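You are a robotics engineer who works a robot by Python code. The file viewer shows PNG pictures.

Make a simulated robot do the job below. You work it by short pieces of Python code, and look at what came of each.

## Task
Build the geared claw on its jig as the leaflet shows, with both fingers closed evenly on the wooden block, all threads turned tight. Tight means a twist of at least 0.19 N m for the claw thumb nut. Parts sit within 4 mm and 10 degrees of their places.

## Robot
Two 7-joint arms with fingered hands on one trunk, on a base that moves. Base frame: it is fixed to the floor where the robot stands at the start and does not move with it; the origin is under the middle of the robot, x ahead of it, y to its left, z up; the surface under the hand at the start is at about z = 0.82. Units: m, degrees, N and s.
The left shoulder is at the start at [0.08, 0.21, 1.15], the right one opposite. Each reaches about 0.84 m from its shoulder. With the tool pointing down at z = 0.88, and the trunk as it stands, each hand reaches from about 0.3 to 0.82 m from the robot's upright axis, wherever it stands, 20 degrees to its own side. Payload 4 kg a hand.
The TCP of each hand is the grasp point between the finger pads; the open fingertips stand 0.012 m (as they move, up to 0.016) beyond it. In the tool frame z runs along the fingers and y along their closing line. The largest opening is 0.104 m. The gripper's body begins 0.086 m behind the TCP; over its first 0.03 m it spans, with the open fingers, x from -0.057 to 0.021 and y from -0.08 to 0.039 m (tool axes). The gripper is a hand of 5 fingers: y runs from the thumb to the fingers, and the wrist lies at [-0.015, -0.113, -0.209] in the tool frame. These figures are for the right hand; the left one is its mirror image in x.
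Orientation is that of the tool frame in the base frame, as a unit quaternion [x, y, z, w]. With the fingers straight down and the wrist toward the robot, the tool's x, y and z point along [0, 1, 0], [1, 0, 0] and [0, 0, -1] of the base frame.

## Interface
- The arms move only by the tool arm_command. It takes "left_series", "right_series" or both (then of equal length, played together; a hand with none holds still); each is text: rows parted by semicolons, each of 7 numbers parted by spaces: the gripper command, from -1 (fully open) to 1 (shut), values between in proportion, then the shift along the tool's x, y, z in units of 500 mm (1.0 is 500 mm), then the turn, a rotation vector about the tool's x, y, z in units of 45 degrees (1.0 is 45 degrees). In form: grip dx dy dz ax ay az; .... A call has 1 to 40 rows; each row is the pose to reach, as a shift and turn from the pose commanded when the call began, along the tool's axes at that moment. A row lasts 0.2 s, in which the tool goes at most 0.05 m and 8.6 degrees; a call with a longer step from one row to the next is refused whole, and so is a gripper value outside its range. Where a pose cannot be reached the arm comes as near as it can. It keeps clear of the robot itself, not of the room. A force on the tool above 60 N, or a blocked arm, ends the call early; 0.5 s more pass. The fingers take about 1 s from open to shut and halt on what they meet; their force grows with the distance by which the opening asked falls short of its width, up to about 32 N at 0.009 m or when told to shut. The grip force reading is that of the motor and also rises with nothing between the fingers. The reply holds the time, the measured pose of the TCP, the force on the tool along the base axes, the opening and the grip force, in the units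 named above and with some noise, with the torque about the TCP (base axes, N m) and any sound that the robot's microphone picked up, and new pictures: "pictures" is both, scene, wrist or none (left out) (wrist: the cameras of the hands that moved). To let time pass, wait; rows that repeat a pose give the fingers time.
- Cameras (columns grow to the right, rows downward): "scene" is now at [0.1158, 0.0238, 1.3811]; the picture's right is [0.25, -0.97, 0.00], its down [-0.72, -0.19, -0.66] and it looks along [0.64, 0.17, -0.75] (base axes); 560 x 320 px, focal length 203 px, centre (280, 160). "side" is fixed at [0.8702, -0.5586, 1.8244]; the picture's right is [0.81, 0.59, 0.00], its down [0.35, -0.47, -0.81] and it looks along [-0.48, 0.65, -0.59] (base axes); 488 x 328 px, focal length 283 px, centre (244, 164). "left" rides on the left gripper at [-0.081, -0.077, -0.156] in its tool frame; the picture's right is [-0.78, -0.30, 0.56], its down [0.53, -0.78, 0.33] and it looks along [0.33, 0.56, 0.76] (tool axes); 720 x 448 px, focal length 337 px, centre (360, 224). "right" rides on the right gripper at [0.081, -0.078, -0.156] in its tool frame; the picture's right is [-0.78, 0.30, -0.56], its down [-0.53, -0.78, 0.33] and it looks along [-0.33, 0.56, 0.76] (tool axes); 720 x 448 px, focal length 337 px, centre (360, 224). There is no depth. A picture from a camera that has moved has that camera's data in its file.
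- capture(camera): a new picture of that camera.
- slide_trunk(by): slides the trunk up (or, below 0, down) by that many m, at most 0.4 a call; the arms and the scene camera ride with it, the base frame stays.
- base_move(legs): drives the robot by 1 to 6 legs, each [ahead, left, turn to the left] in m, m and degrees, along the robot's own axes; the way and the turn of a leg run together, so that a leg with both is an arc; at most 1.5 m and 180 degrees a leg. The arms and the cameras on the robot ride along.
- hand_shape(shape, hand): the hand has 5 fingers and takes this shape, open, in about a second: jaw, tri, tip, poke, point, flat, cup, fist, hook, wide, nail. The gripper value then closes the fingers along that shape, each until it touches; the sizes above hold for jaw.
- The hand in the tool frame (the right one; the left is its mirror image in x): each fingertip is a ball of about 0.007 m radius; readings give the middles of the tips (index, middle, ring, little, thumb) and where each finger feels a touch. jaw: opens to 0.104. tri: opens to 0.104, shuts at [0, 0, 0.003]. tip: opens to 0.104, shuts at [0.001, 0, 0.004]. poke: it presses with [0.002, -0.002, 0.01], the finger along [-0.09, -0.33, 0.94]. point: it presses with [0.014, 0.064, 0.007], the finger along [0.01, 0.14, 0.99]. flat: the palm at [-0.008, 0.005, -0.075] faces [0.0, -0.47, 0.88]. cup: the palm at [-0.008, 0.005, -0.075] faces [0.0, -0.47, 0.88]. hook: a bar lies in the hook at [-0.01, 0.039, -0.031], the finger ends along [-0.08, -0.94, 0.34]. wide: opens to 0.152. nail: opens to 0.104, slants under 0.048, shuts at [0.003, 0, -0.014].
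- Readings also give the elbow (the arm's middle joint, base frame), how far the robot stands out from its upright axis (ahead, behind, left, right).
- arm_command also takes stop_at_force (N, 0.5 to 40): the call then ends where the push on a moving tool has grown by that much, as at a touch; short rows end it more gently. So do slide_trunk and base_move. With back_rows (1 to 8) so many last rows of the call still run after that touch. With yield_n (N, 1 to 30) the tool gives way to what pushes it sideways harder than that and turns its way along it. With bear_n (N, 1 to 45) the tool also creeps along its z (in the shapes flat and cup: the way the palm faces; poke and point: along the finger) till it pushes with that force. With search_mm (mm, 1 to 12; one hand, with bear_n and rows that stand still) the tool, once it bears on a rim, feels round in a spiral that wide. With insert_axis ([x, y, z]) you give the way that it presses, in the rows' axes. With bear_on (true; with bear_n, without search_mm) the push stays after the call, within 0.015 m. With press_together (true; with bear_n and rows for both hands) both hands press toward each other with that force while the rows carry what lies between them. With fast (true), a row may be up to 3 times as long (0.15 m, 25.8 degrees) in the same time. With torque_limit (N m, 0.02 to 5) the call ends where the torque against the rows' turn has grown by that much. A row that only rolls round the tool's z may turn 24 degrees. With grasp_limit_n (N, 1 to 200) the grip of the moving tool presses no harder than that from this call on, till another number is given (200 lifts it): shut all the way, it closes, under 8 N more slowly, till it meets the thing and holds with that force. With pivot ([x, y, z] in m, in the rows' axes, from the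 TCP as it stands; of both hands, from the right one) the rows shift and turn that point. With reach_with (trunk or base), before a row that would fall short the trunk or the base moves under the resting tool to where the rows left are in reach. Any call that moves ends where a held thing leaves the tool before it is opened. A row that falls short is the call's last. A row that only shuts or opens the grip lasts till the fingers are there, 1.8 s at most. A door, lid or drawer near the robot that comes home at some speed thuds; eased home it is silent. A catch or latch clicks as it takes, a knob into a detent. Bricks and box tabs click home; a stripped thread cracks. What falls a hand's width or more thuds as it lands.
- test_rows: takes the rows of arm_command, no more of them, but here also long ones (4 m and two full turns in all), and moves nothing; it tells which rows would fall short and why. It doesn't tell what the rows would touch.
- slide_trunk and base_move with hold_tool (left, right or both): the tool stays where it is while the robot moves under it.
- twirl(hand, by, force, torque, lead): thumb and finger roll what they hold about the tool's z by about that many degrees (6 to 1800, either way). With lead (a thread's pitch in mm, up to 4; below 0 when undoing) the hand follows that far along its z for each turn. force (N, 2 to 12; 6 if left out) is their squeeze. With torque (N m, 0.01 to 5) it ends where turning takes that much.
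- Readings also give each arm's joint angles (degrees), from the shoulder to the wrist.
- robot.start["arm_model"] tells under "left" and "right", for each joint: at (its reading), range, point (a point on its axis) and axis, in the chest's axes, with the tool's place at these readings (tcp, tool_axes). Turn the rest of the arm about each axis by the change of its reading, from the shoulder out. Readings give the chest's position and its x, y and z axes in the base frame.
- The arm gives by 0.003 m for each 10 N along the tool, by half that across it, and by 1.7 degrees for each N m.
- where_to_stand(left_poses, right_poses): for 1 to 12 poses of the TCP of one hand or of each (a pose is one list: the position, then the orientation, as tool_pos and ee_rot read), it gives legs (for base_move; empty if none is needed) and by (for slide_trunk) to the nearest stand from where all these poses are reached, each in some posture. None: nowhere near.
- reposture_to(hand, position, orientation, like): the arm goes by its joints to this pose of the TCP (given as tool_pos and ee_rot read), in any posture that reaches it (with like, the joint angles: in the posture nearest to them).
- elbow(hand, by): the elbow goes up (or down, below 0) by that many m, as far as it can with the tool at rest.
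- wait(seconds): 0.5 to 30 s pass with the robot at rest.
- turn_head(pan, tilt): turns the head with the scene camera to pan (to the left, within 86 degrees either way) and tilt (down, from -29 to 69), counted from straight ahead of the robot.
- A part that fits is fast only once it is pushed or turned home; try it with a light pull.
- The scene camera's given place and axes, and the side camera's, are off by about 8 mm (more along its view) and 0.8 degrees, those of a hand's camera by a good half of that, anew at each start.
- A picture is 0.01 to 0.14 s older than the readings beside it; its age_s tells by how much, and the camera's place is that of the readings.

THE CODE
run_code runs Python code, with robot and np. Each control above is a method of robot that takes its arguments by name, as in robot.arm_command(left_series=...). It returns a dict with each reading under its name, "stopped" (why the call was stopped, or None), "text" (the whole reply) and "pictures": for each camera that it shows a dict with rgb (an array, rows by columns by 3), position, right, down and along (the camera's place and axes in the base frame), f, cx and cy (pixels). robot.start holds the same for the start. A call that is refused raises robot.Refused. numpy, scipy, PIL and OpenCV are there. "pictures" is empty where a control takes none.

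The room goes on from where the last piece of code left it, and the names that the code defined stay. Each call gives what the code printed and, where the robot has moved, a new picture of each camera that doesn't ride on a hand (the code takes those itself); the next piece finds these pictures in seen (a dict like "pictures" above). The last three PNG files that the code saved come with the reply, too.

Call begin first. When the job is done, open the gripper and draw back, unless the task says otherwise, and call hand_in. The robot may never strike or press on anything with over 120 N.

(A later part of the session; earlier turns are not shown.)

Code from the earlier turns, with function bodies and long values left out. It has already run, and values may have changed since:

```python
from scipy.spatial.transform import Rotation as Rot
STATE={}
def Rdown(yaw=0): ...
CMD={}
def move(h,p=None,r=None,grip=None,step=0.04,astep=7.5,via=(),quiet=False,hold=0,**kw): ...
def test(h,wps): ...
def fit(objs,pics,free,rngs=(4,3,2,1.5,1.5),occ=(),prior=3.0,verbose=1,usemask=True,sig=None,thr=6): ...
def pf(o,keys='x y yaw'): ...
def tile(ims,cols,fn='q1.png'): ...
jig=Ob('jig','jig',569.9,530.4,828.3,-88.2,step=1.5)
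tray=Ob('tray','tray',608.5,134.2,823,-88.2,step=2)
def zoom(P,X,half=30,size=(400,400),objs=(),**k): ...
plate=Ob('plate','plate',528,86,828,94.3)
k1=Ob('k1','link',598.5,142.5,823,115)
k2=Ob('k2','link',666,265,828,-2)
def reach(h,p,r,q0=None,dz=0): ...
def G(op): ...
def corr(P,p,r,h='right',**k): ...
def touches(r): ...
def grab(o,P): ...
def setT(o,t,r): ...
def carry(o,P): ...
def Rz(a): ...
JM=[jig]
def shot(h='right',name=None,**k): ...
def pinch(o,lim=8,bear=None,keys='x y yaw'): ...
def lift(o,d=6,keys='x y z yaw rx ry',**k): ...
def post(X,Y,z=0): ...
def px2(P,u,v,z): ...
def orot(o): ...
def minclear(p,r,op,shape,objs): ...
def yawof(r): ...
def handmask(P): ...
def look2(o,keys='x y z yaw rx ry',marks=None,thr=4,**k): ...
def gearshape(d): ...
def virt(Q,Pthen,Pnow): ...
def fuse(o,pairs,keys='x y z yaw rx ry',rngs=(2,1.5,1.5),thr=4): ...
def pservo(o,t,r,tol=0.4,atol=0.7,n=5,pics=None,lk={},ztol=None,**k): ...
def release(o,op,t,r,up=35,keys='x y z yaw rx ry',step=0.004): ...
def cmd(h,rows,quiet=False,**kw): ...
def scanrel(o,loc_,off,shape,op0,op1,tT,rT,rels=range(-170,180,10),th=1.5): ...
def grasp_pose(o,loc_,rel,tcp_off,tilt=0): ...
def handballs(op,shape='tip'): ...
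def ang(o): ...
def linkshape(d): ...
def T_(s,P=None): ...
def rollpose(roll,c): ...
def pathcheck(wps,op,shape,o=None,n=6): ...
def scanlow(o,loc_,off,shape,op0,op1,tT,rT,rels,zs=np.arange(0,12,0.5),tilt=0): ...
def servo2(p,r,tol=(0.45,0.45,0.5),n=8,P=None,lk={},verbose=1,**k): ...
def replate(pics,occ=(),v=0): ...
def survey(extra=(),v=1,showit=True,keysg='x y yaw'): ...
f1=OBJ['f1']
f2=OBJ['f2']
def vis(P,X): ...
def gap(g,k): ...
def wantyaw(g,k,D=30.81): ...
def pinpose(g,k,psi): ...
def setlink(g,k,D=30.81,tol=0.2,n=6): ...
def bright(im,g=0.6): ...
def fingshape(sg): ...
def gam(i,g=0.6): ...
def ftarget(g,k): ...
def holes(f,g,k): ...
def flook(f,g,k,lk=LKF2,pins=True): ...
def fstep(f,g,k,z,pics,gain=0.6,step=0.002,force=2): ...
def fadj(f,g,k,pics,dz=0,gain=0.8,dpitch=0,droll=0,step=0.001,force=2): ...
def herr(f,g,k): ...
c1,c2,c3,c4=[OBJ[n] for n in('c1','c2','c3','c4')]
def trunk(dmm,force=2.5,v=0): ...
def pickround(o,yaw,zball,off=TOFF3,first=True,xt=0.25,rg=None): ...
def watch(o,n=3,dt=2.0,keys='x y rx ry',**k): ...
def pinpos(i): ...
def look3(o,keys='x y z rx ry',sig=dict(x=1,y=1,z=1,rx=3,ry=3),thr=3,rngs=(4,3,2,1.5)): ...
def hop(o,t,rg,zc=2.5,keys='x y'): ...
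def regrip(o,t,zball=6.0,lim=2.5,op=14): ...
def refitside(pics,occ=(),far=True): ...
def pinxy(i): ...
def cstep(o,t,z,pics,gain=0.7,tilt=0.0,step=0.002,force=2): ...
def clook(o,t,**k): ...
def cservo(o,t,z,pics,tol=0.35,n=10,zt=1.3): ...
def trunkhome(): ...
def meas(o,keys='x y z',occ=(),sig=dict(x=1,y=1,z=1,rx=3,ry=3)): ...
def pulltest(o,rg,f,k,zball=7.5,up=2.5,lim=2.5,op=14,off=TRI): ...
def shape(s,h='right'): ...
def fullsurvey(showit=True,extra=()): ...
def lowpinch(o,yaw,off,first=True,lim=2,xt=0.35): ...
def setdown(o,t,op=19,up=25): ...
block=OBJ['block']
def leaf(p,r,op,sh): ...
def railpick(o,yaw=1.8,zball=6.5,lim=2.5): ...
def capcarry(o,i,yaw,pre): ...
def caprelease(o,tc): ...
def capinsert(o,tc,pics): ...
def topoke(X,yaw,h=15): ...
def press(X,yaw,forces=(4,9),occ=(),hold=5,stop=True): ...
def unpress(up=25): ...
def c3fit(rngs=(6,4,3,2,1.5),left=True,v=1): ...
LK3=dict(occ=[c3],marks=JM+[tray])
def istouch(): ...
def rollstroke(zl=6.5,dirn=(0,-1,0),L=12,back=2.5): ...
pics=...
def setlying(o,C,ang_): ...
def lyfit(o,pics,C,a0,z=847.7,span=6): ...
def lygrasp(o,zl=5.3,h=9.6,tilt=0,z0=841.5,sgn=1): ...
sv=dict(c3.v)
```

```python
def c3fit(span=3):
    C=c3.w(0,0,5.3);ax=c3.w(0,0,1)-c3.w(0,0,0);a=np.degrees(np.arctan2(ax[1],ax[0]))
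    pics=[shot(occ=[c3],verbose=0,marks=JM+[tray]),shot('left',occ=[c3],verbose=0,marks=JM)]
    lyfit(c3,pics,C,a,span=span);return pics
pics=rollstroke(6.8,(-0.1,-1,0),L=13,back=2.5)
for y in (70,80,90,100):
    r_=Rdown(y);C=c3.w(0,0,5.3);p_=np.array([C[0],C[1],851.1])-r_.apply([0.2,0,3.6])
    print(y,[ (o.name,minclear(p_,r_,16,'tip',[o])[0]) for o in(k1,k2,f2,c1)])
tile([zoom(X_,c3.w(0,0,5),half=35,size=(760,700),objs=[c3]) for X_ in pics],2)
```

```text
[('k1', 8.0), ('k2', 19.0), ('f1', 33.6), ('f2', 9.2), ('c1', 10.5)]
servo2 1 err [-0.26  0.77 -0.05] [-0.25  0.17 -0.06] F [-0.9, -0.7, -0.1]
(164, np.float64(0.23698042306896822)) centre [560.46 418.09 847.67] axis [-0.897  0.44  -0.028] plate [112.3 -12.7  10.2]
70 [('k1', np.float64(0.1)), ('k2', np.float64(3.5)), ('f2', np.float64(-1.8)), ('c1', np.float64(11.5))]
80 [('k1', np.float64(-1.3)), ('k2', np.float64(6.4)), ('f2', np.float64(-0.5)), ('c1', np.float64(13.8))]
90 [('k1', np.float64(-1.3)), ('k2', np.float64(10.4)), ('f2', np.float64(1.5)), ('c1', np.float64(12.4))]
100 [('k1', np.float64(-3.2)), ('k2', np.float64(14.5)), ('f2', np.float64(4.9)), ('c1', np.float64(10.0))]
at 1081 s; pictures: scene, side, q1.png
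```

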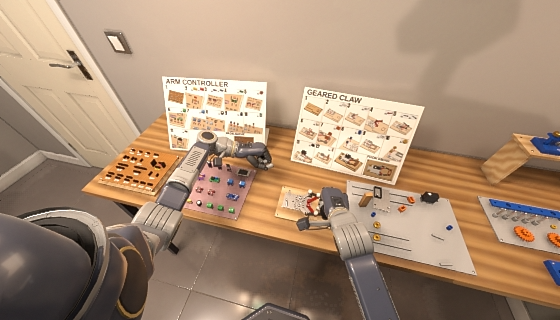

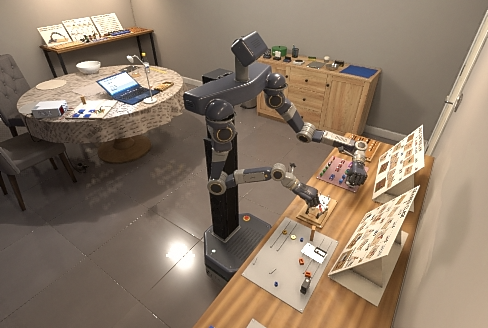

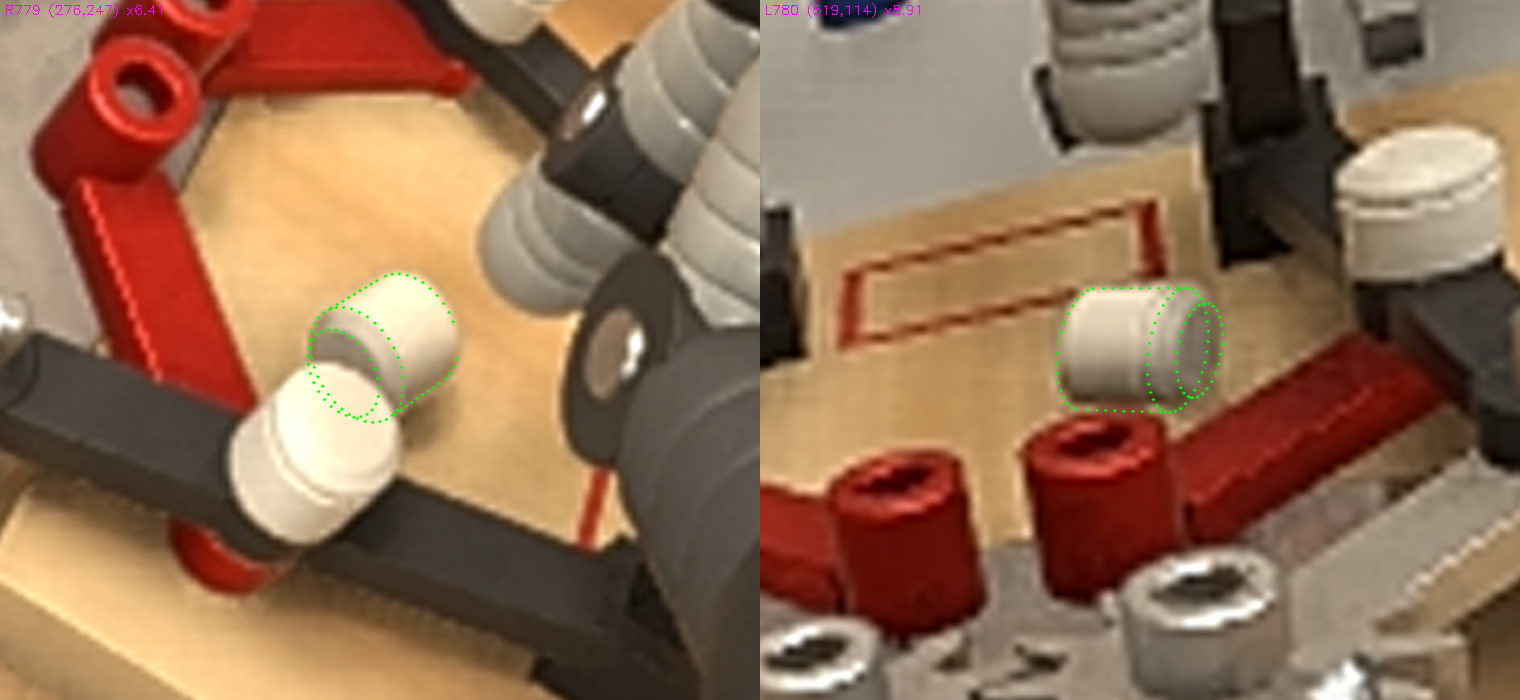

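```python
res=[]
for y in (60,64,68,72,76,80):
  for zl in (3.0,4.0):
    for sh in (0,1):
      for tl in (0,10,20):
        r_=Rdown(y)*Rot.from_euler('y',tl,degrees=True);C=c3.w(0,0,zl);p_=np.array([C[0],C[1],851.3])-r_.apply([0.2,-sh,3.6])
        cl=[minclear(p_,r_,15,'tip',[o])[0] for o in(k1,k2,f2,c1,c2,f1)];res.append((min(cl),y,zl,sh,tl,cl,minclear(p_,r_,15,'tip',[jig])[0]))
res.sort(key=lambda a:-a[0])
for a in res[:14]: print(a[:5],[float(x) for x in a[5]],a[6])
```

```text
(np.float64(1.9), 76, 3.0, 0, 20) [1.9, 2.7, 2.5, 14.9, 7.0, 14.1] -0.2
(np.float64(1.7), 72, 3.0, 1, 20) [2.5, 1.7, 2.0, 13.5, 7.0, 12.8] -0.2
(np.float64(1.6), 72, 4.0, 1, 20) [1.7, 1.8, 1.6, 12.5, 7.0, 13.0] -0.2
(np.float64(1.2), 76, 3.0, 1, 20) [1.2, 2.0, 3.2, 14.4, 7.0, 15.0] -0.2
(np.float64(1.2), 76, 4.0, 0, 20) [1.2, 2.9, 2.0, 13.9, 7.0, 14.6] -0.2
(np.float64(1.1), 72, 3.0, 0, 20) [3.1, 2.3, 1.1, 13.9, 7.0, 12.0] -0.2
(np.float64(0.9), 68, 3.0, 1, 20) [4.0, 1.7, 0.9, 12.6, 6.7, 10.7] -0.2
(np.float64(0.9), 72, 3.0, 1, 10) [1.7, 2.4, 0.9, 13.5, 13.3, 18.1] -0.1
(np.float64(0.9), 80, 3.0, 0, 20) [0.9, 3.3, 3.8, 15.8, 7.2, 16.4] -0.2
(np.float64(0.8), 72, 4.0, 1, 10) [1.0, 2.6, 0.8, 12.5, 13.4, 18.5] -0.1
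(np.float64(0.7), 68, 4.0, 1, 20) [3.1, 1.6, 0.7, 11.6, 6.8, 10.4] -0.2
(np.float64(0.7), 72, 4.0, 0, 20) [2.3, 2.4, 0.7, 13.0, 7.0, 12.3] -0.2
(np.float64(0.7), 76, 3.0, 0, 10) [1.2, 3.6, 0.7, 14.8, 13.6, 19.0] -0.1
(np.float64(0.6), 76, 3.0, 1, 10) [0.6, 3.0, 1.6, 14.3, 13.7, 19.7] -0.1
at 1081 s; pictures: none, as the robot has not moved
```

```python
move('right',CMD['right'][0]+[0,0,0.035],step=0.012,quiet=True)
shape('tip');
rg=Rdown(73)*Rot.from_euler('y',20,degrees=True);C=c3.w(0,0,3.6);pg=np.array([C[0],C[1],851.5])-rg.apply([0.2,-0.6,3.6])
move('right',(pg+[0,0,45])/1000,rg,grip=G(15),step=0.02,hold=2,quiet=True)
print([minclear(pg+[0,0,z],rg,15,'tip',JM) for z in(0,4,8,12,16)],STATE['right_opening'])
P=servo2(pg+[0,0,24],rg,tol=(1,1,1.5),lk=LK3,step=0.006)
pics=c3fit(span=0);C=c3.w(0,0,3.6);pg=np.array([C[0],C[1],851.5])-rg.apply([0.2,-0.6,3.6])
P=servo2(pg+[0,0,14],rg,tol=(0.45,0.45,1.5),lk=LK3,step=0.003)
d=pg[2]-P['vp'][2]*1000;r=trunk(d,2.5,1)
pics=c3fit(span=0);print(np.round(pics[0]['vp']*1000-pg,2),touches(robot.wait(seconds=0.5)))
tile([zoom(X_,c3.w(0,0,5),half=35,size=(760,700),objs=[c3]) for X_ in pics],2)
```

```text
[(np.float64(0.0), 'jig:inail'), (np.float64(1.4), 'f2:tnail'), (np.float64(1.4), 'f2:tnail'), (np.float64(3.4), 'f2:tnail'), (np.float64(6.9), 'f2:tnail')] 0.0151
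servo2 1 err [ 0.96  0.76 -0.83] [-0.43  0.33 -0.12] F [0.2, 0.8, 0.3]
(173, np.float64(0.29704172784429717)) centre [560.21 417.49 847.77] axis [-0.89   0.457 -0.006] plate [112.9 -12.9  10.3]
servo2 3 err [-0.35  0.29  0.55] [ 0.12  0.01 -0.09] F [0.6, 0.3, -0.1]
[] F [0.3, 0.0, 1.2]
(160, np.float64(0.3675303573408327)) centre [560.47 418.01 848.02] axis [-0.895  0.446 -0.011] plate [112.4 -12.6  10.5]
[ 0.45  0.8  -0.16] ['right_touch: [-, -, -, -, [-0.0057, -0.0155, 0.0109]]']
at 1091 s; pictures: scene, side, q1.png
```

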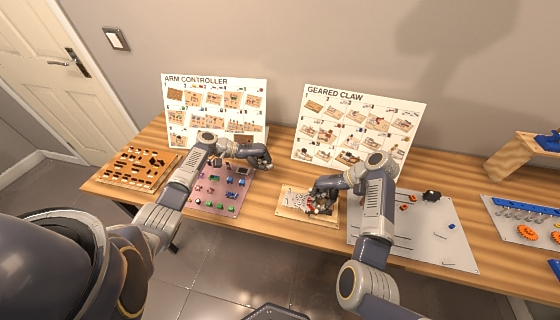

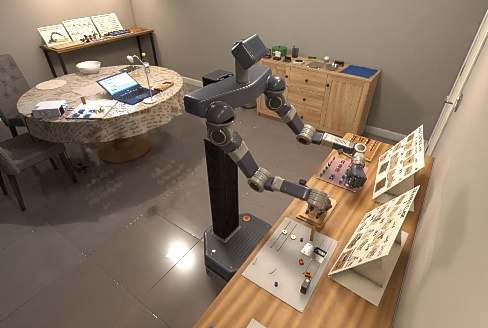

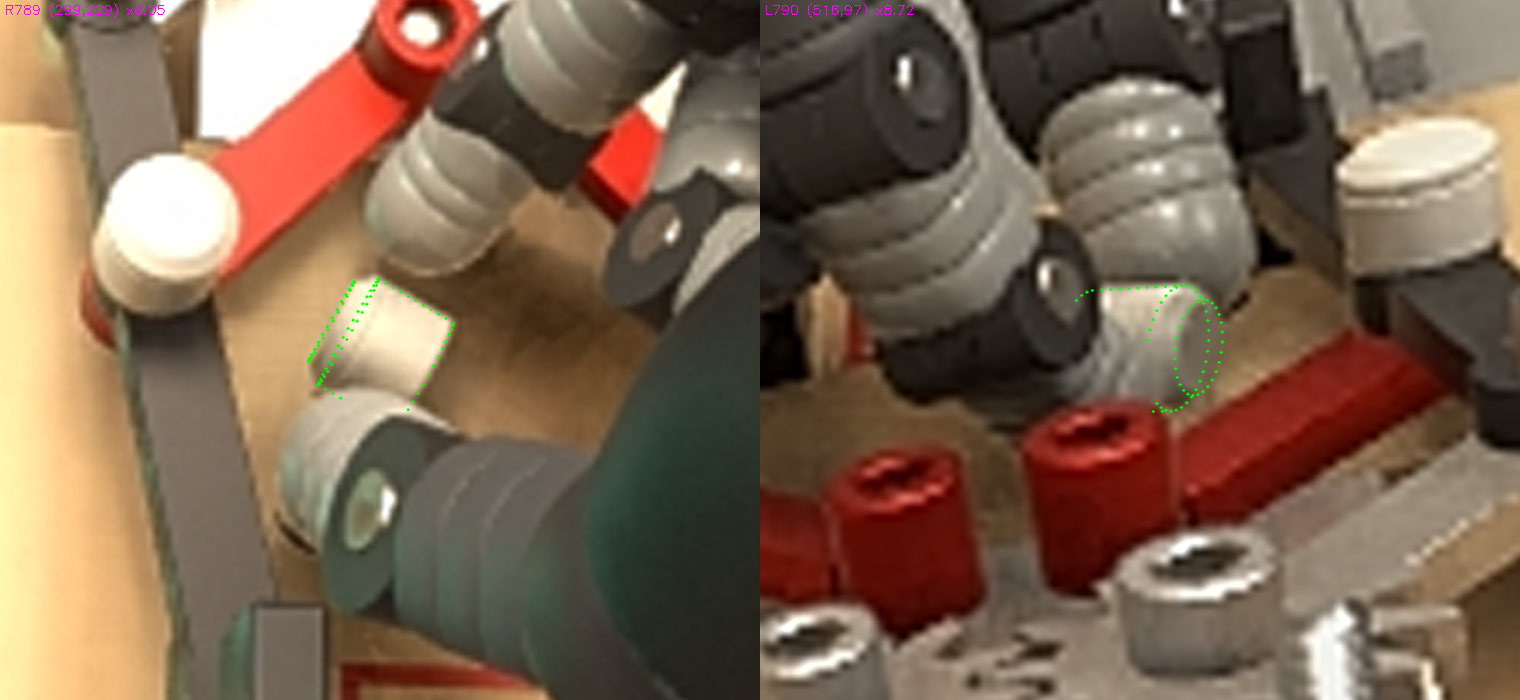

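```python
r=move('right',grip=1,hold=2,grasp_limit_n=1.5);print(touches(r))
pics=c3fit(span=0);grab(c3,pics[0]);P=pics[0]
ballp=P['vp']*1000+P['vr'].apply([0.2,0,3.6])
tgt=post(122,-3,0);tgt[2]=ballp[2]+0.3
rg2=Rz(10)*rg
wps=[(P['vp']*1000,P['vr']),(tgt-rg2.apply([0.2,0,3.6]),rg2)]
print([minclear(wps[0][0]*(1-u)+wps[1][0]*u,Rz(10*u)*rg,10,'tip',[o for o in JM if o is not jig]) for u in np.linspace(0,1,5)])
r=corr(P,*wps[1],step=0.0015,astep=2,stop_at_force=3);print(touches(r),r.get('stopped'))
P=shot(occ=[c3],verbose=0,marks=JM+[tray]);carry(c3,P);c3.v['z']=847.7
pics=c3fit(span=0);grab(c3,pics[0])
tile([zoom(X_,c3.w(0,0,5),half=35,size=(760,700),objs=[c3]) for X_ in pics],2)
```

```text
R t=1092 p=[0.5626 0.4166 0.8548] yaw=72.9 z=[-0.329  0.103 -0.939] F=[0.3, 0.3, 2.5] T=[-0.04, 0.0, 0.0] op=0.0048 gf=1.3
['right_touch: [[0.002, 0.006, 0.0064], -, -, -, [-0.0025, -0.0103, 0.0087]]']
(128, np.float64(0.25833263083566316)) centre [560.05 418.22 847.8 ] axis [-0.939  0.34  -0.058] plate [112.2 -13.1  10.3]
in hand [-4.   -0.27  6.1 ] x-axis angle 43.95 tilt [52.5   2.81]
[(np.float64(3.0), 'f2:tnail'), (np.float64(4.4), 'f2:thumb'), (np.float64(5.7), 'f2:thumb'), (np.float64(6.6), 'f2:thumb'), (np.float64(7.5), 'f2:tnail')]
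['right_touch: [[0.0012, 0.0065, 0.0059], -, -, -, [-0.0009, -0.0065, 0.0075]]'] None
(129, np.float64(0.39045456059372846)) centre [568.5  409.9  847.35] axis [-0.987  0.14  -0.076] plate [120.7  -4.8   9.9]
in hand [-3.59  0.47  6.63] x-axis angle 18.99 tilt [52.23  1.29]
at 1094 s; pictures: scene, side, q1.png
```

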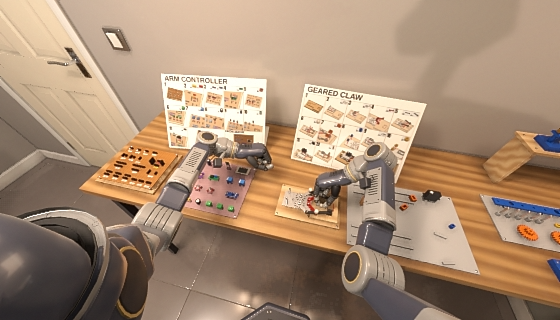

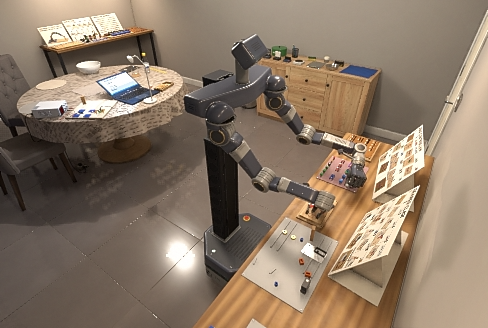

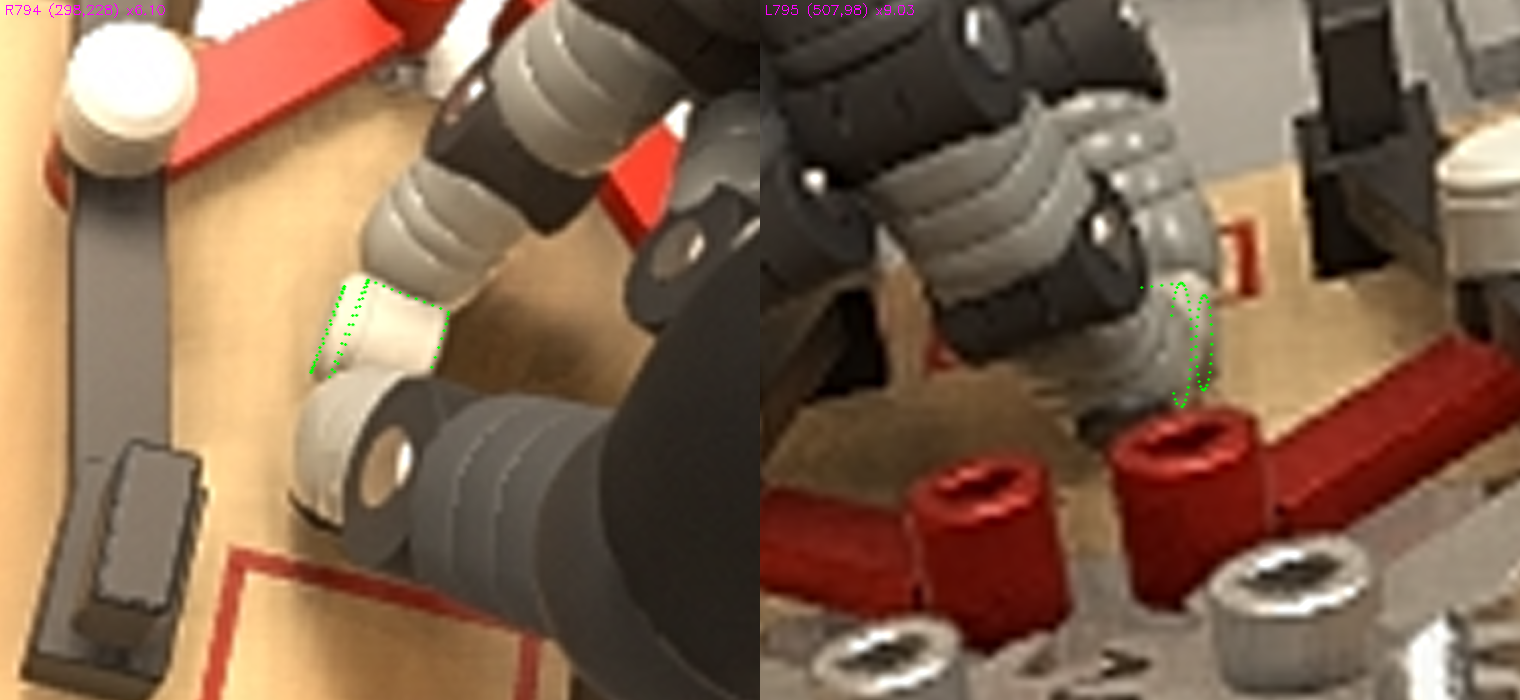

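```python
P=pics[0];ballp=P['vp']*1000+P['vr'].apply([0.2,0,3.6])
tgt=post(152,-1.5,0);tgt[2]=851.6
rg3=Rdown(91.6)*Rot.from_euler('y',20,degrees=True)
wps=[(P['vp']*1000,P['vr']),(tgt-rg3.apply([0.2,0,3.6]),rg3)]
cl=[minclear(wps[0][0]*(1-u)+wps[1][0]*u,Rz(8.6*u)*rg2,10,'tip',[o for o in JM if o is not jig]) for u in np.linspace(0,1,6)];print(cl)
if min(cl)[0]>2:
    r=corr(P,*wps[1],step=0.002,astep=2,stop_at_force=3);print(touches(r),r.get('stopped'))
    P=shot(occ=[c3],verbose=0,marks=JM+[tray]);carry(c3,P);c3.v['z']=847.7
    move('right',grip=G(17),hold=2,quiet=True)
    trunkhome()
    move('right',CMD['right'][0]+[0,0,0.025],step=0.006,hold=1,quiet=True)
    pics=c3fit(span=3)
tile([zoom(X_,c3.w(0,0,5),half=35,size=(760,700),objs=[c3]) for X_ in pics],2)
```

```text
[(np.float64(7.6), 'c2:ring'), (np.float64(7.3), 'c2:ring'), (np.float64(6.6), 'f1:ring'), (np.float64(5.6), 'f1:ring'), (np.float64(5.6), 'f1:ring'), (np.float64(5.4), 'f1:ring')]
['right_touch: [[-0.0001, 0.007, 0.0068], -, -, -, [0.0008, -0.0053, 0.0059]]'] None
(97, np.float64(0.2589098283138165)) centre [568.92 382.45 847.58] axis [-1.    -0.007 -0.02 ] plate [148.2  -5.1  10.1]
at 1102 s; pictures: scene, side, q1.png
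```

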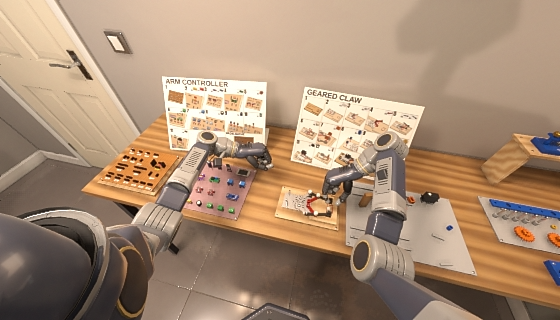

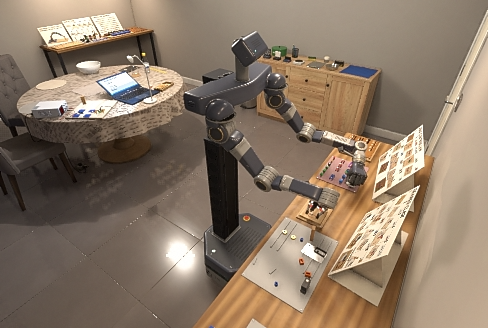

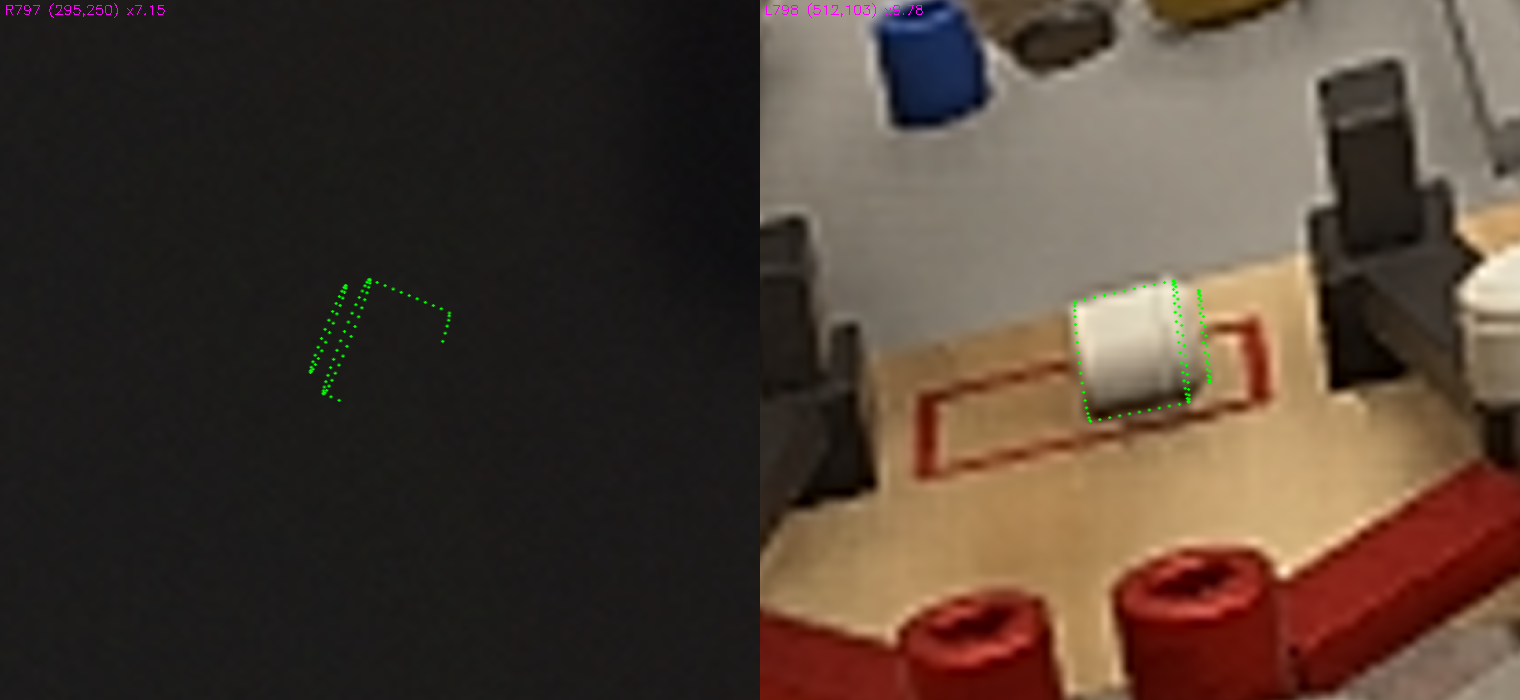

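```python
def pivotposes(o,t0,t1,zl=6.5,h=10.1,n=8,z0=841.5):
    p,r=lygrasp(o,zl,h,t0,z0);piv=o.w(0,0,0).copy();piv[2]=z0;axy=r.apply([0,1,0]);L=[]
    for th in np.linspace(0,t1-t0,n):
        D=Rot.from_rotvec(axy*np.radians(th));rr=D*r;pp=piv+D.apply(p-piv)
        b=pp+rr.apply([0.2,0,3.6]);pp[2]+=max(0,z0+h+0.2-b[2]) if th>0 else 0
        L.append((pp,rr))
    return L
L=pivotposes(c3,-40,28)
for p,r in L: print(np.round(p,1),minclear(p,r,12,'tip',[o for o in JM if o is not jig]),minclear(p,r,17,'tip',[o for o in JM if o is not jig]),np.round(p+r.apply([81,-78,-156])),reach('right',p/1000,r))
print(test('right',[((L[0][0]+[0,0,40])/1000,L[0][1])]+[(p/1000,r) for p,r in L]))
```

```text
[565.6 382.4 854.5] (np.float64(2.4), 'f2:thumb') (np.float64(2.4), 'c1:index') [404. 303. 922.] 47
[567.9 382.4 855.8] (np.float64(5.3), 'f2:thumb') (np.float64(6.5), 'f2:thumb') [420. 303. 950.] 40
[570.4 382.5 856.6] (np.float64(8.1), 'f2:thumb') (np.float64(9.0), 'f2:thumb') [440. 304. 974.] 35
[573.  382.5 857.1] (np.float64(10.8), 'f2:thumb') (np.float64(11.6), 'f2:thumb') [465. 304. 995.] 40
[575.6 382.5 857. ] (np.float64(11.4), 'f1:thumb') (np.float64(12.2), 'f1:thumb') [ 492.  304. 1011.] 43
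[578.2 382.5 856.6] (np.float64(9.4), 'f1:thumb') (np.float64(10.3), 'f1:thumb') [ 522.  304. 1023.] 39
[580.7 382.5 855.7] (np.float64(7.1), 'f1:thumb') (np.float64(7.4), 'f1:middle') [ 553.  304. 1029.] 32
[583.  382.5 854.9] (np.float64(3.6), 'f1:middle') (np.float64(3.6), 'f1:middle') [ 585.  305. 1031.] 23
every row is in reach
right fingertips at the last pose, as now bent (base frame): [[0.58, 0.397, 0.848], [0.612, 0.379, 0.889], [0.63, 0.376, 0.888], [0.643, 0.375, 0.889], [0.58, 0.366, 0.849]]
at 1102 s; pictures: scene, side
```

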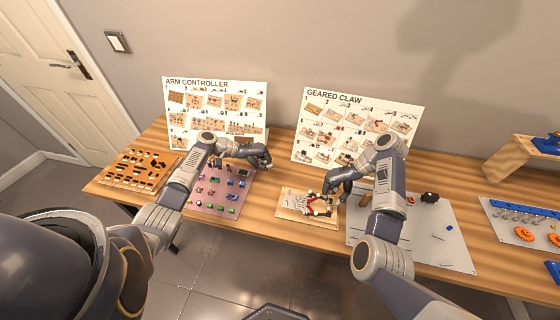

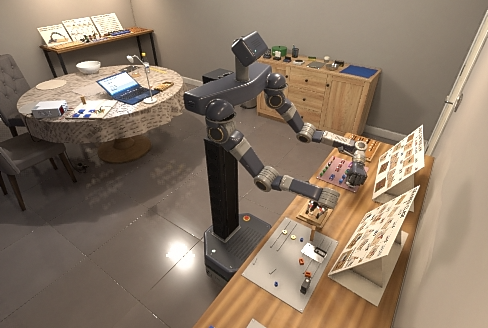

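```python
print([minclear(p,r,17,'tip',[block]) for p,r in L[-2:]])
p,r=L[0]
move('right',CMD['right'][0]+[0,0,0.015],step=0.01,quiet=True)
move('right',(p+[0,0,40])/1000,r,step=0.015,astep=6,hold=1,quiet=True)
P=servo2(p+[0,0,20],r,tol=(1,1,1.5),lk=LK3,step=0.006)
pics=c3fit(span=3)
L=pivotposes(c3,-40,28);p,r=L[0]
P=servo2(p+[0,0,12],r,tol=(0.5,0.5,1.5),lk=LK3,step=0.003)
print([minclear(p+[0,0,z],r,17,'tip',JM+[c3]) for z in(0,4,8,12)])
tile([zoom(X_,c3.w(0,0,5),half=35,size=(760,700),objs=[c3]) for X_ in pics],2)
```

```text
[(np.float64(68.5), 'block:thumb'), (np.float64(64.9), 'block:thumb')]
servo2 2 err [-0.58  0.63  0.33] [-0.23  0.25  0.35] F [0.4, 0.4, 0.5]
(112, np.float64(0.267409237951697)) centre [569.04 382.52 847.92] axis [-0.999 -0.036  0.01 ] plate [148.1  -5.   10.4]
servo2 3 err [-0.29 -0.09  1.19] [-0.28 -0.07  0.18] F [-1.1, 0.2, 0.3]
[(np.float64(0.8), 'jig:tnail'), (np.float64(4.5), 'c3:index'), (np.float64(6.7), 'c3:index'), (np.float64(7.3), 'f2:thumb')]
at 1110 s; pictures: scene, side, q1.png
```

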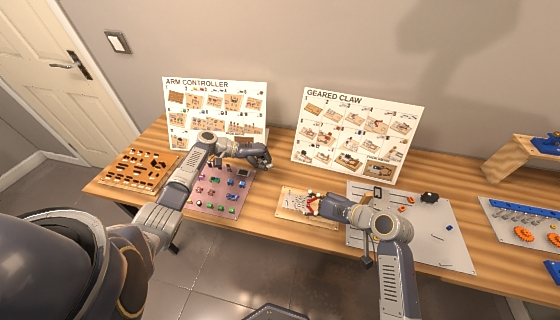

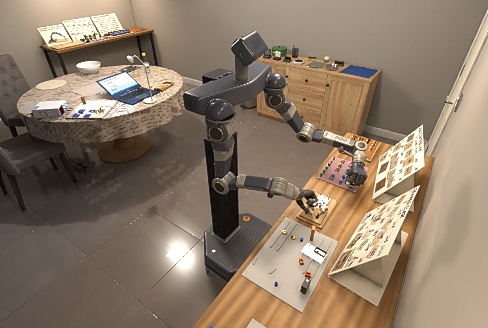

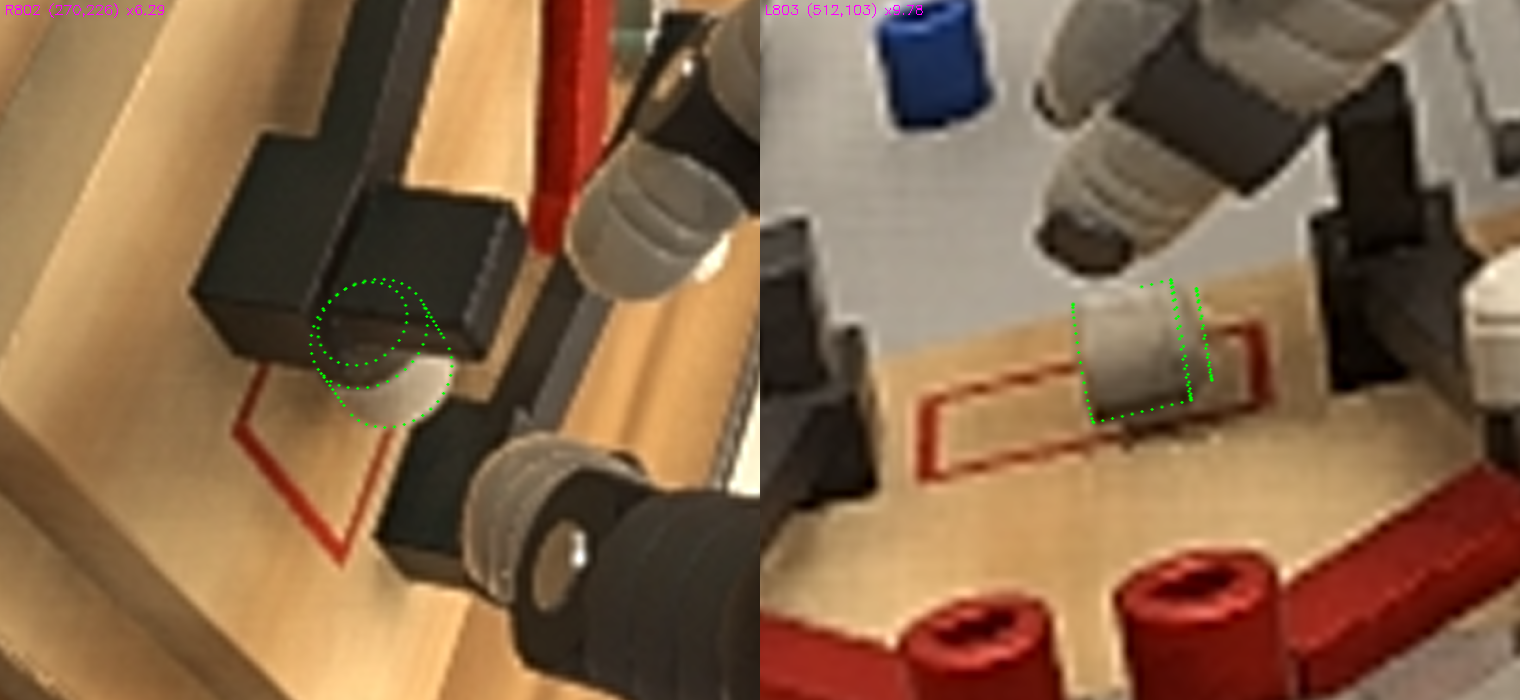

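```python
d=p[2]-P['vp'][2]*1000;trunk(d,None,1)
for i in range(3):
    t,w=istouch();print(touches(w))
    if t: break
    trunk(-0.5,None)
P=shot(verbose=0,**LK3);h=(P['vp']*1000+P['vr'].apply([0.2,0,3.6]))[2]-841.5;print('ball height',h,np.round(P['vp']*1000-p,2))
r_=move('right',grip=1,hold=2,grasp_limit_n=1.5);print(touches(r_))
P=shot(verbose=0,**LK3);Q0=shot('left',occ=[c3],verbose=0,marks=JM)
# pivot the commanded pose about the rim
piv=c3.w(0,0,0).copy();piv[2]=841.5;axy=P['vr'].apply([0,1,0]);axy[2]=0;axy/=np.linalg.norm(axy)
cp,cr=CMD['right'];bias=P['vp']*1000-cp*1000;W=[]
for th in np.linspace(0,68,9)[1:]:
    D=Rot.from_rotvec(axy*np.radians(th));rr=D*P['vr'];pp=piv+D.apply(P['vp']*1000-piv);b=pp+rr.apply([0.2,0,3.6]);pp[2]+=max(0.3,851.9-b[2])
    W.append(((pp-bias)/1000,D*cr))
r_=move('right',W[-1][0],W[-1][1],via=W[:-1],step=0.004,astep=5,hold=1,stop_at_force=4);print(touches(r_),r_.get('stopped'))
P=shot(verbose=0,**LK3);Q=shot('left',occ=[c3],verbose=0,marks=JM)
tile([zoom(X_,piv+[0,0,6],half=35,size=(520,520)) for X_ in (Q0,Q,P)],3)
```

```text
[] F [0.6, -0.1, 0.7]
[]
['right_touch: [[0.0035, 0.0174, 0.0125], -, -, -, -]']
ball height 9.705559806620954 [-0.35 -0.25 -0.4 ]
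R t=1113 p=[0.5645 0.382  0.8552] yaw=92.3 z=[ 0.646  0.024 -0.763] F=[-0.4, 0.8, 1.7] T=[0.04, -0.01, 0.02] op=0.0088 gf=1.3
['right_touch: [[0.0021, 0.0095, 0.0092], -, -, -, [0.0013, -0.0063, 0.0041]]']
R t=1117 p=[0.5836 0.384  0.855 ] yaw=92.1 z=[-0.469 -0.022 -0.883] F=[0.6, -0.2, 1.0] T=[0.0, 0.03, 0.0] op=0.0081 gf=1.9
['right_touch: [[0.0023, 0.0047, 0.0056], -, -, -, [0.0022, -0.0063, 0.005]]'] None
at 1117 s; pictures: scene, side, q1.png
```

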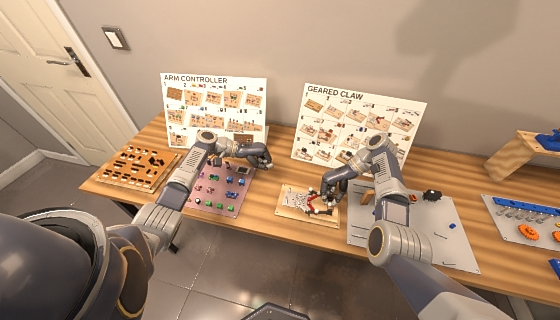

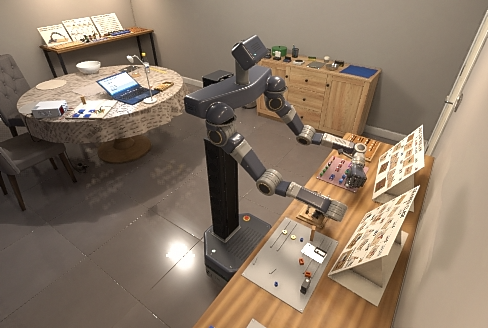

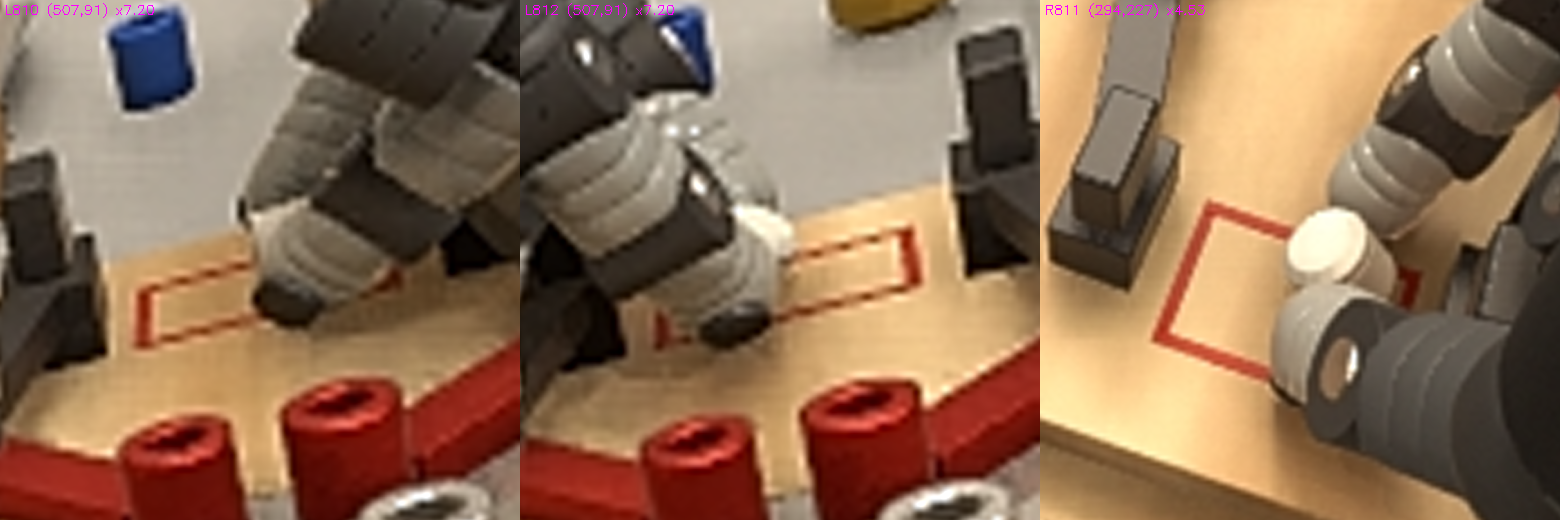

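```python
D=Rot.from_rotvec(axy*np.radians(68));t,Rm=c3.T();setT(c3,piv+D.apply(t-piv)+[0,0,0.8],D*Rot.from_matrix(Rm))
print(c3.v)
fit([c3],[P,Q],pf(c3,'x y z rx ry'),thr=3,rngs=(5,4,3,2,1.5),sig=dict(x=2,y=2,z=1,rx=5,ry=10))
tl=np.hypot(c3.v['rx'],c3.v['ry']);print('tilt',tl,'lowest',c3.v['z']-6*np.sin(np.radians(tl))-841.5)
tile([zoom(X_,piv+[0,0,6],half=22,size=(700,700),objs=[c3],usemask=True) for X_ in (P,Q)],2)
```

```text
{'x': np.float64(580.2431312676399), 'y': np.float64(382.94496748713914), 'z': np.float64(844.6867681727783), 'yaw': np.float64(0.1574905897096331), 'rx': np.float64(0.6481338008237748), 'ry': np.float64(-21.414495116430345)}
n=122 med=0.19 | c3.x=582.11(0.16) c3.y=383.62(0.20) c3.z=845.23(0.20) c3.rx=0.70(1.34) c3.ry=-35.06(1.29)
tilt 35.0644839558574 lowest 0.27884490247527083
at 1117 s; pictures: q1.png
```

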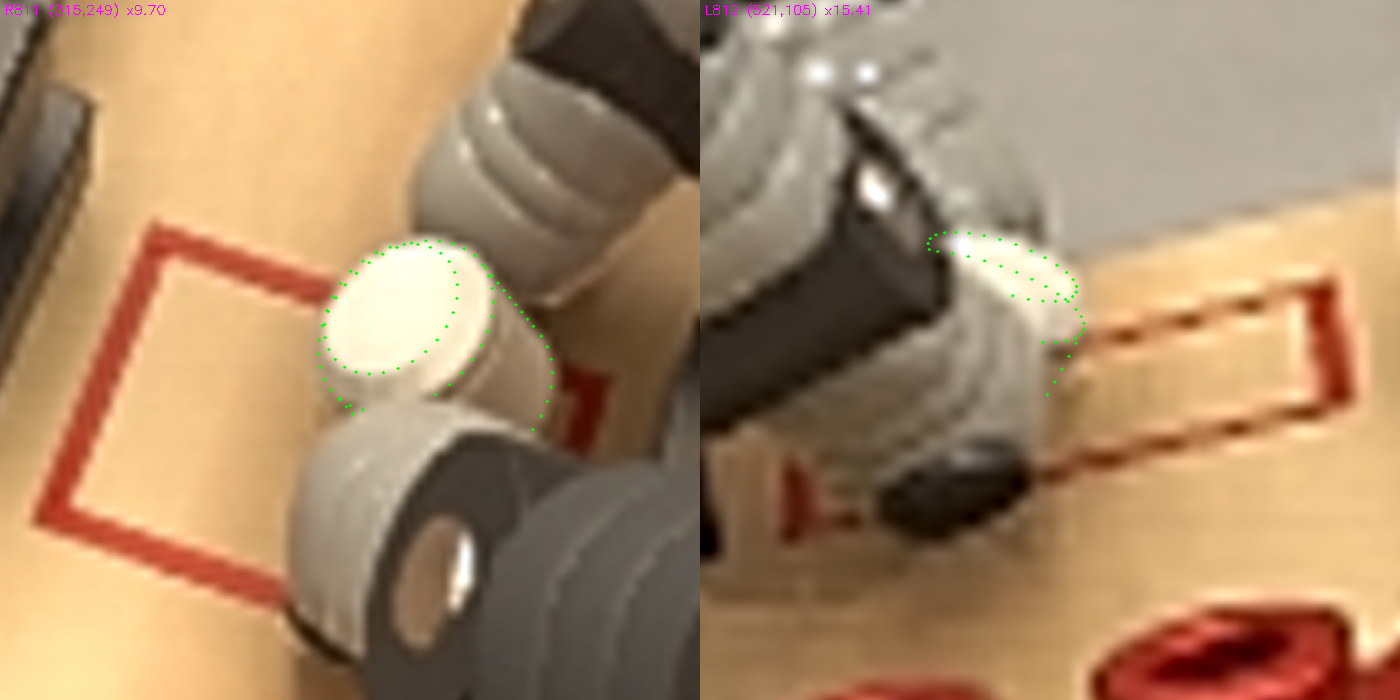

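```python
move('right',grip=G(16),hold=3,quiet=True)
robot.wait(seconds=0.6)
move('right',CMD['right'][0]+[-0.002,0,0.012],step=0.003,quiet=True)
trunkhome()
move('right',CMD['right'][0]+[0,0,0.02],Rdown(60),step=0.008,hold=1,quiet=True)
c3.v.update(x=c3.v['x']+1,z=841.5,rx=0,ry=0,yaw=0)
P=shot(verbose=0,**LK3);Q=shot('left',occ=[c3],verbose=0,marks=JM)
fit([c3],[P,Q],pf(c3,'x y z rx ry'),thr=3,rngs=(5,4,3,2,1.5),sig=dict(x=2,y=2,z=1,rx=3,ry=3))
tile([zoom(X_,c3.w(0,0,5),half=30,size=(700,700),objs=[c3],usemask=True) for X_ in (P,Q)],2)
```

```text
n=198 med=0.30 | c3.x=584.17(0.18) c3.y=383.11(0.16) c3.z=841.94(0.14) c3.rx=-0.18(1.12) c3.ry=-0.44(1.24)
at 1123 s; pictures: scene, side, q1.png
```

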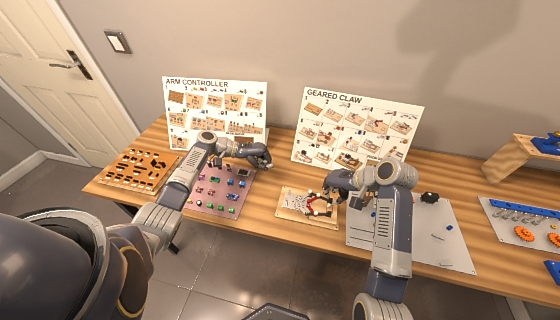

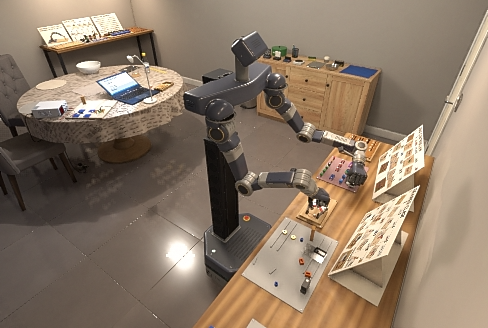

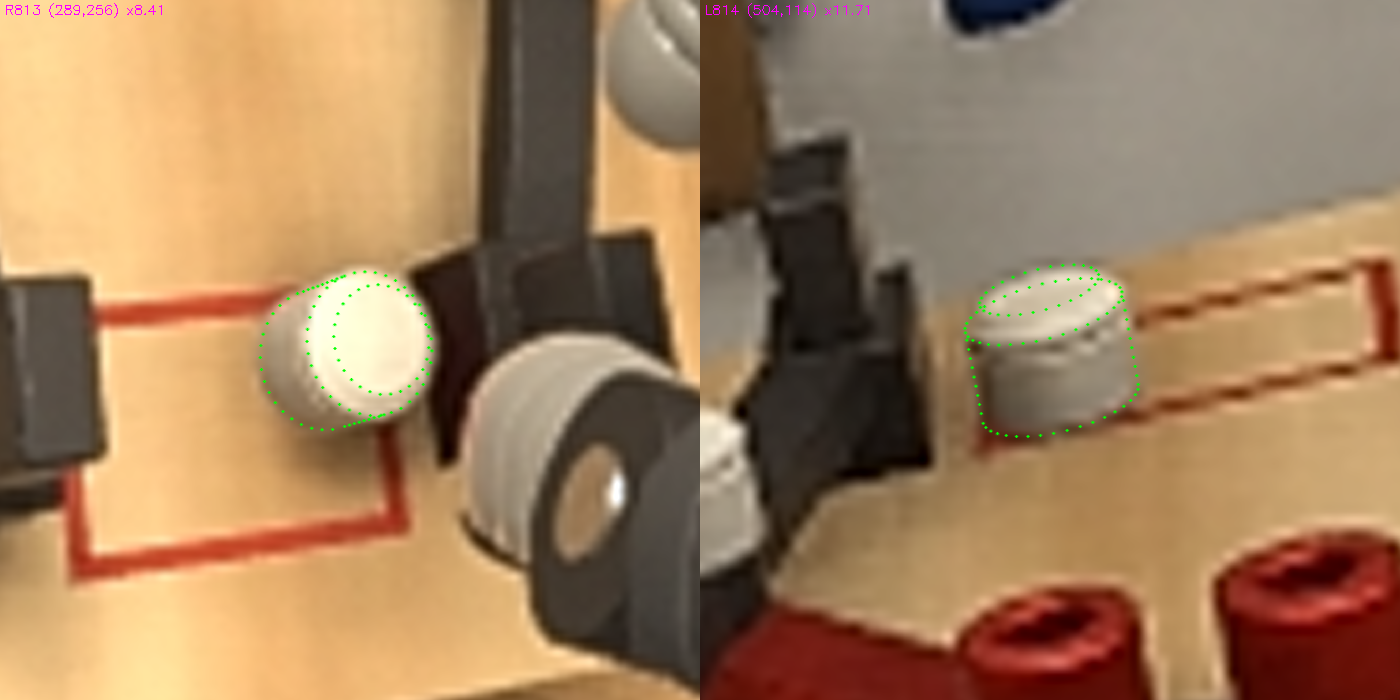

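```python
c3.v.update(z=841.6,rx=0,ry=0)
rg=Rdown(91.6);pg=c3.w(0,0,9.7)-rg.apply([0,0,3.6]);print(minclear(pg+[0,0,0.5],rg,17,'tip',[o for o in JM if o is not jig]))
move('right',(pg+[0,0,30])/1000,rg,grip=G(17),step=0.012,hold=1,quiet=True)
P=lowpinch(c3,91.6,np.array([0.0,0,3.6]))
tg=post(128,0,0.1)
P=hop(c3,tg,Rdown(91.6),zc=1.5)
P=setdown(c3,tg,op=17,up=35)
tile([zoom(P,c3.w(0,0,4),half=40,size=(700,700),objs=[c3])],1)
```

```text
(np.float64(4.0), 'f1:thumb')
servo2 1 err [ 0.85 -0.17 -1.21] [-0.53  0.17  0.24] F [0.3, -0.4, 0.0]
n=89 med=0.34 | c3.x=584.02(0.12) c3.y=383.32(0.11)
[] F [0.5, 0.1, 0.7]
at (tool axes) [ 0.07  1.05 -0.5 ] []
['right_touch: [[0.0033, 0.0172, 0.011], -, -, -, [0.0026, -0.0197, 0.0129]]']
before pinch [ 0.14 -1.02 12.94]
R t=1132 p=[0.5829 0.3833 0.8544] yaw=91.7 z=[ 0.002  0.004 -1.   ] F=[0.1, -0.4, 2.9] T=[0.08, -0.02, 0.01] op=0.0046 gf=1.2
[[1.4, 11.5, 5.2], [-9.1, -3.0, -50.4], [0.0, -12.9, 3.0]] ['right_touch: [[0.0027, 0.0087, 0.0083], -, -, -, [0.0005, -0.0073, 0.0041]]']
loc R822: edges 957 (0.16) pts 0 (0.00) tool=[583.56 383.63 855.15] sd=[0.04 0.04 0.12] | -meas [0.7 0.3 0.7] [-0.06  0.03 -0.08] | -cmd [0.7 0.3 0.7] [-0.06  0.03 -0.08]
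n=55 med=0.35 | c3.x=583.96(0.13) c3.y=384.12(0.18)
in hand [-0.39  0.45 13.55] x-axis angle -178.36 tilt [-0.09  0.17]
0.0045 2.1 in hand [ 0.33 -0.   13.55] x-axis angle -178.36 tilt [-1.86 -0.41]
['right_touch: [[-0.0005, 0.0058, 0.0046], -, -, -, [0.0003, -0.0071, 0.0041]]']
in hand [ 0.31  0.02 13.55] x-axis angle -178.36 tilt [-1.86 -0.41]
servo2 1 err [-0.32 -0.48 -0.5 ] [-0.32 -0.01 -0.28] F [-0.1, -0.7, -0.9]
in hand [ 0.19  0.17 13.54] x-axis angle -178.36 tilt [-1.86 -0.41]
off [-0.19 -0.4   1.  ]
[] F [0.3, 0.3, -0.8]
n=99 med=0.27 | c3.x=573.74(0.11) c3.y=403.10(0.10)
set [0.22 0.35 0.  ]
at 1140 s; pictures: scene, side, q1.png
```

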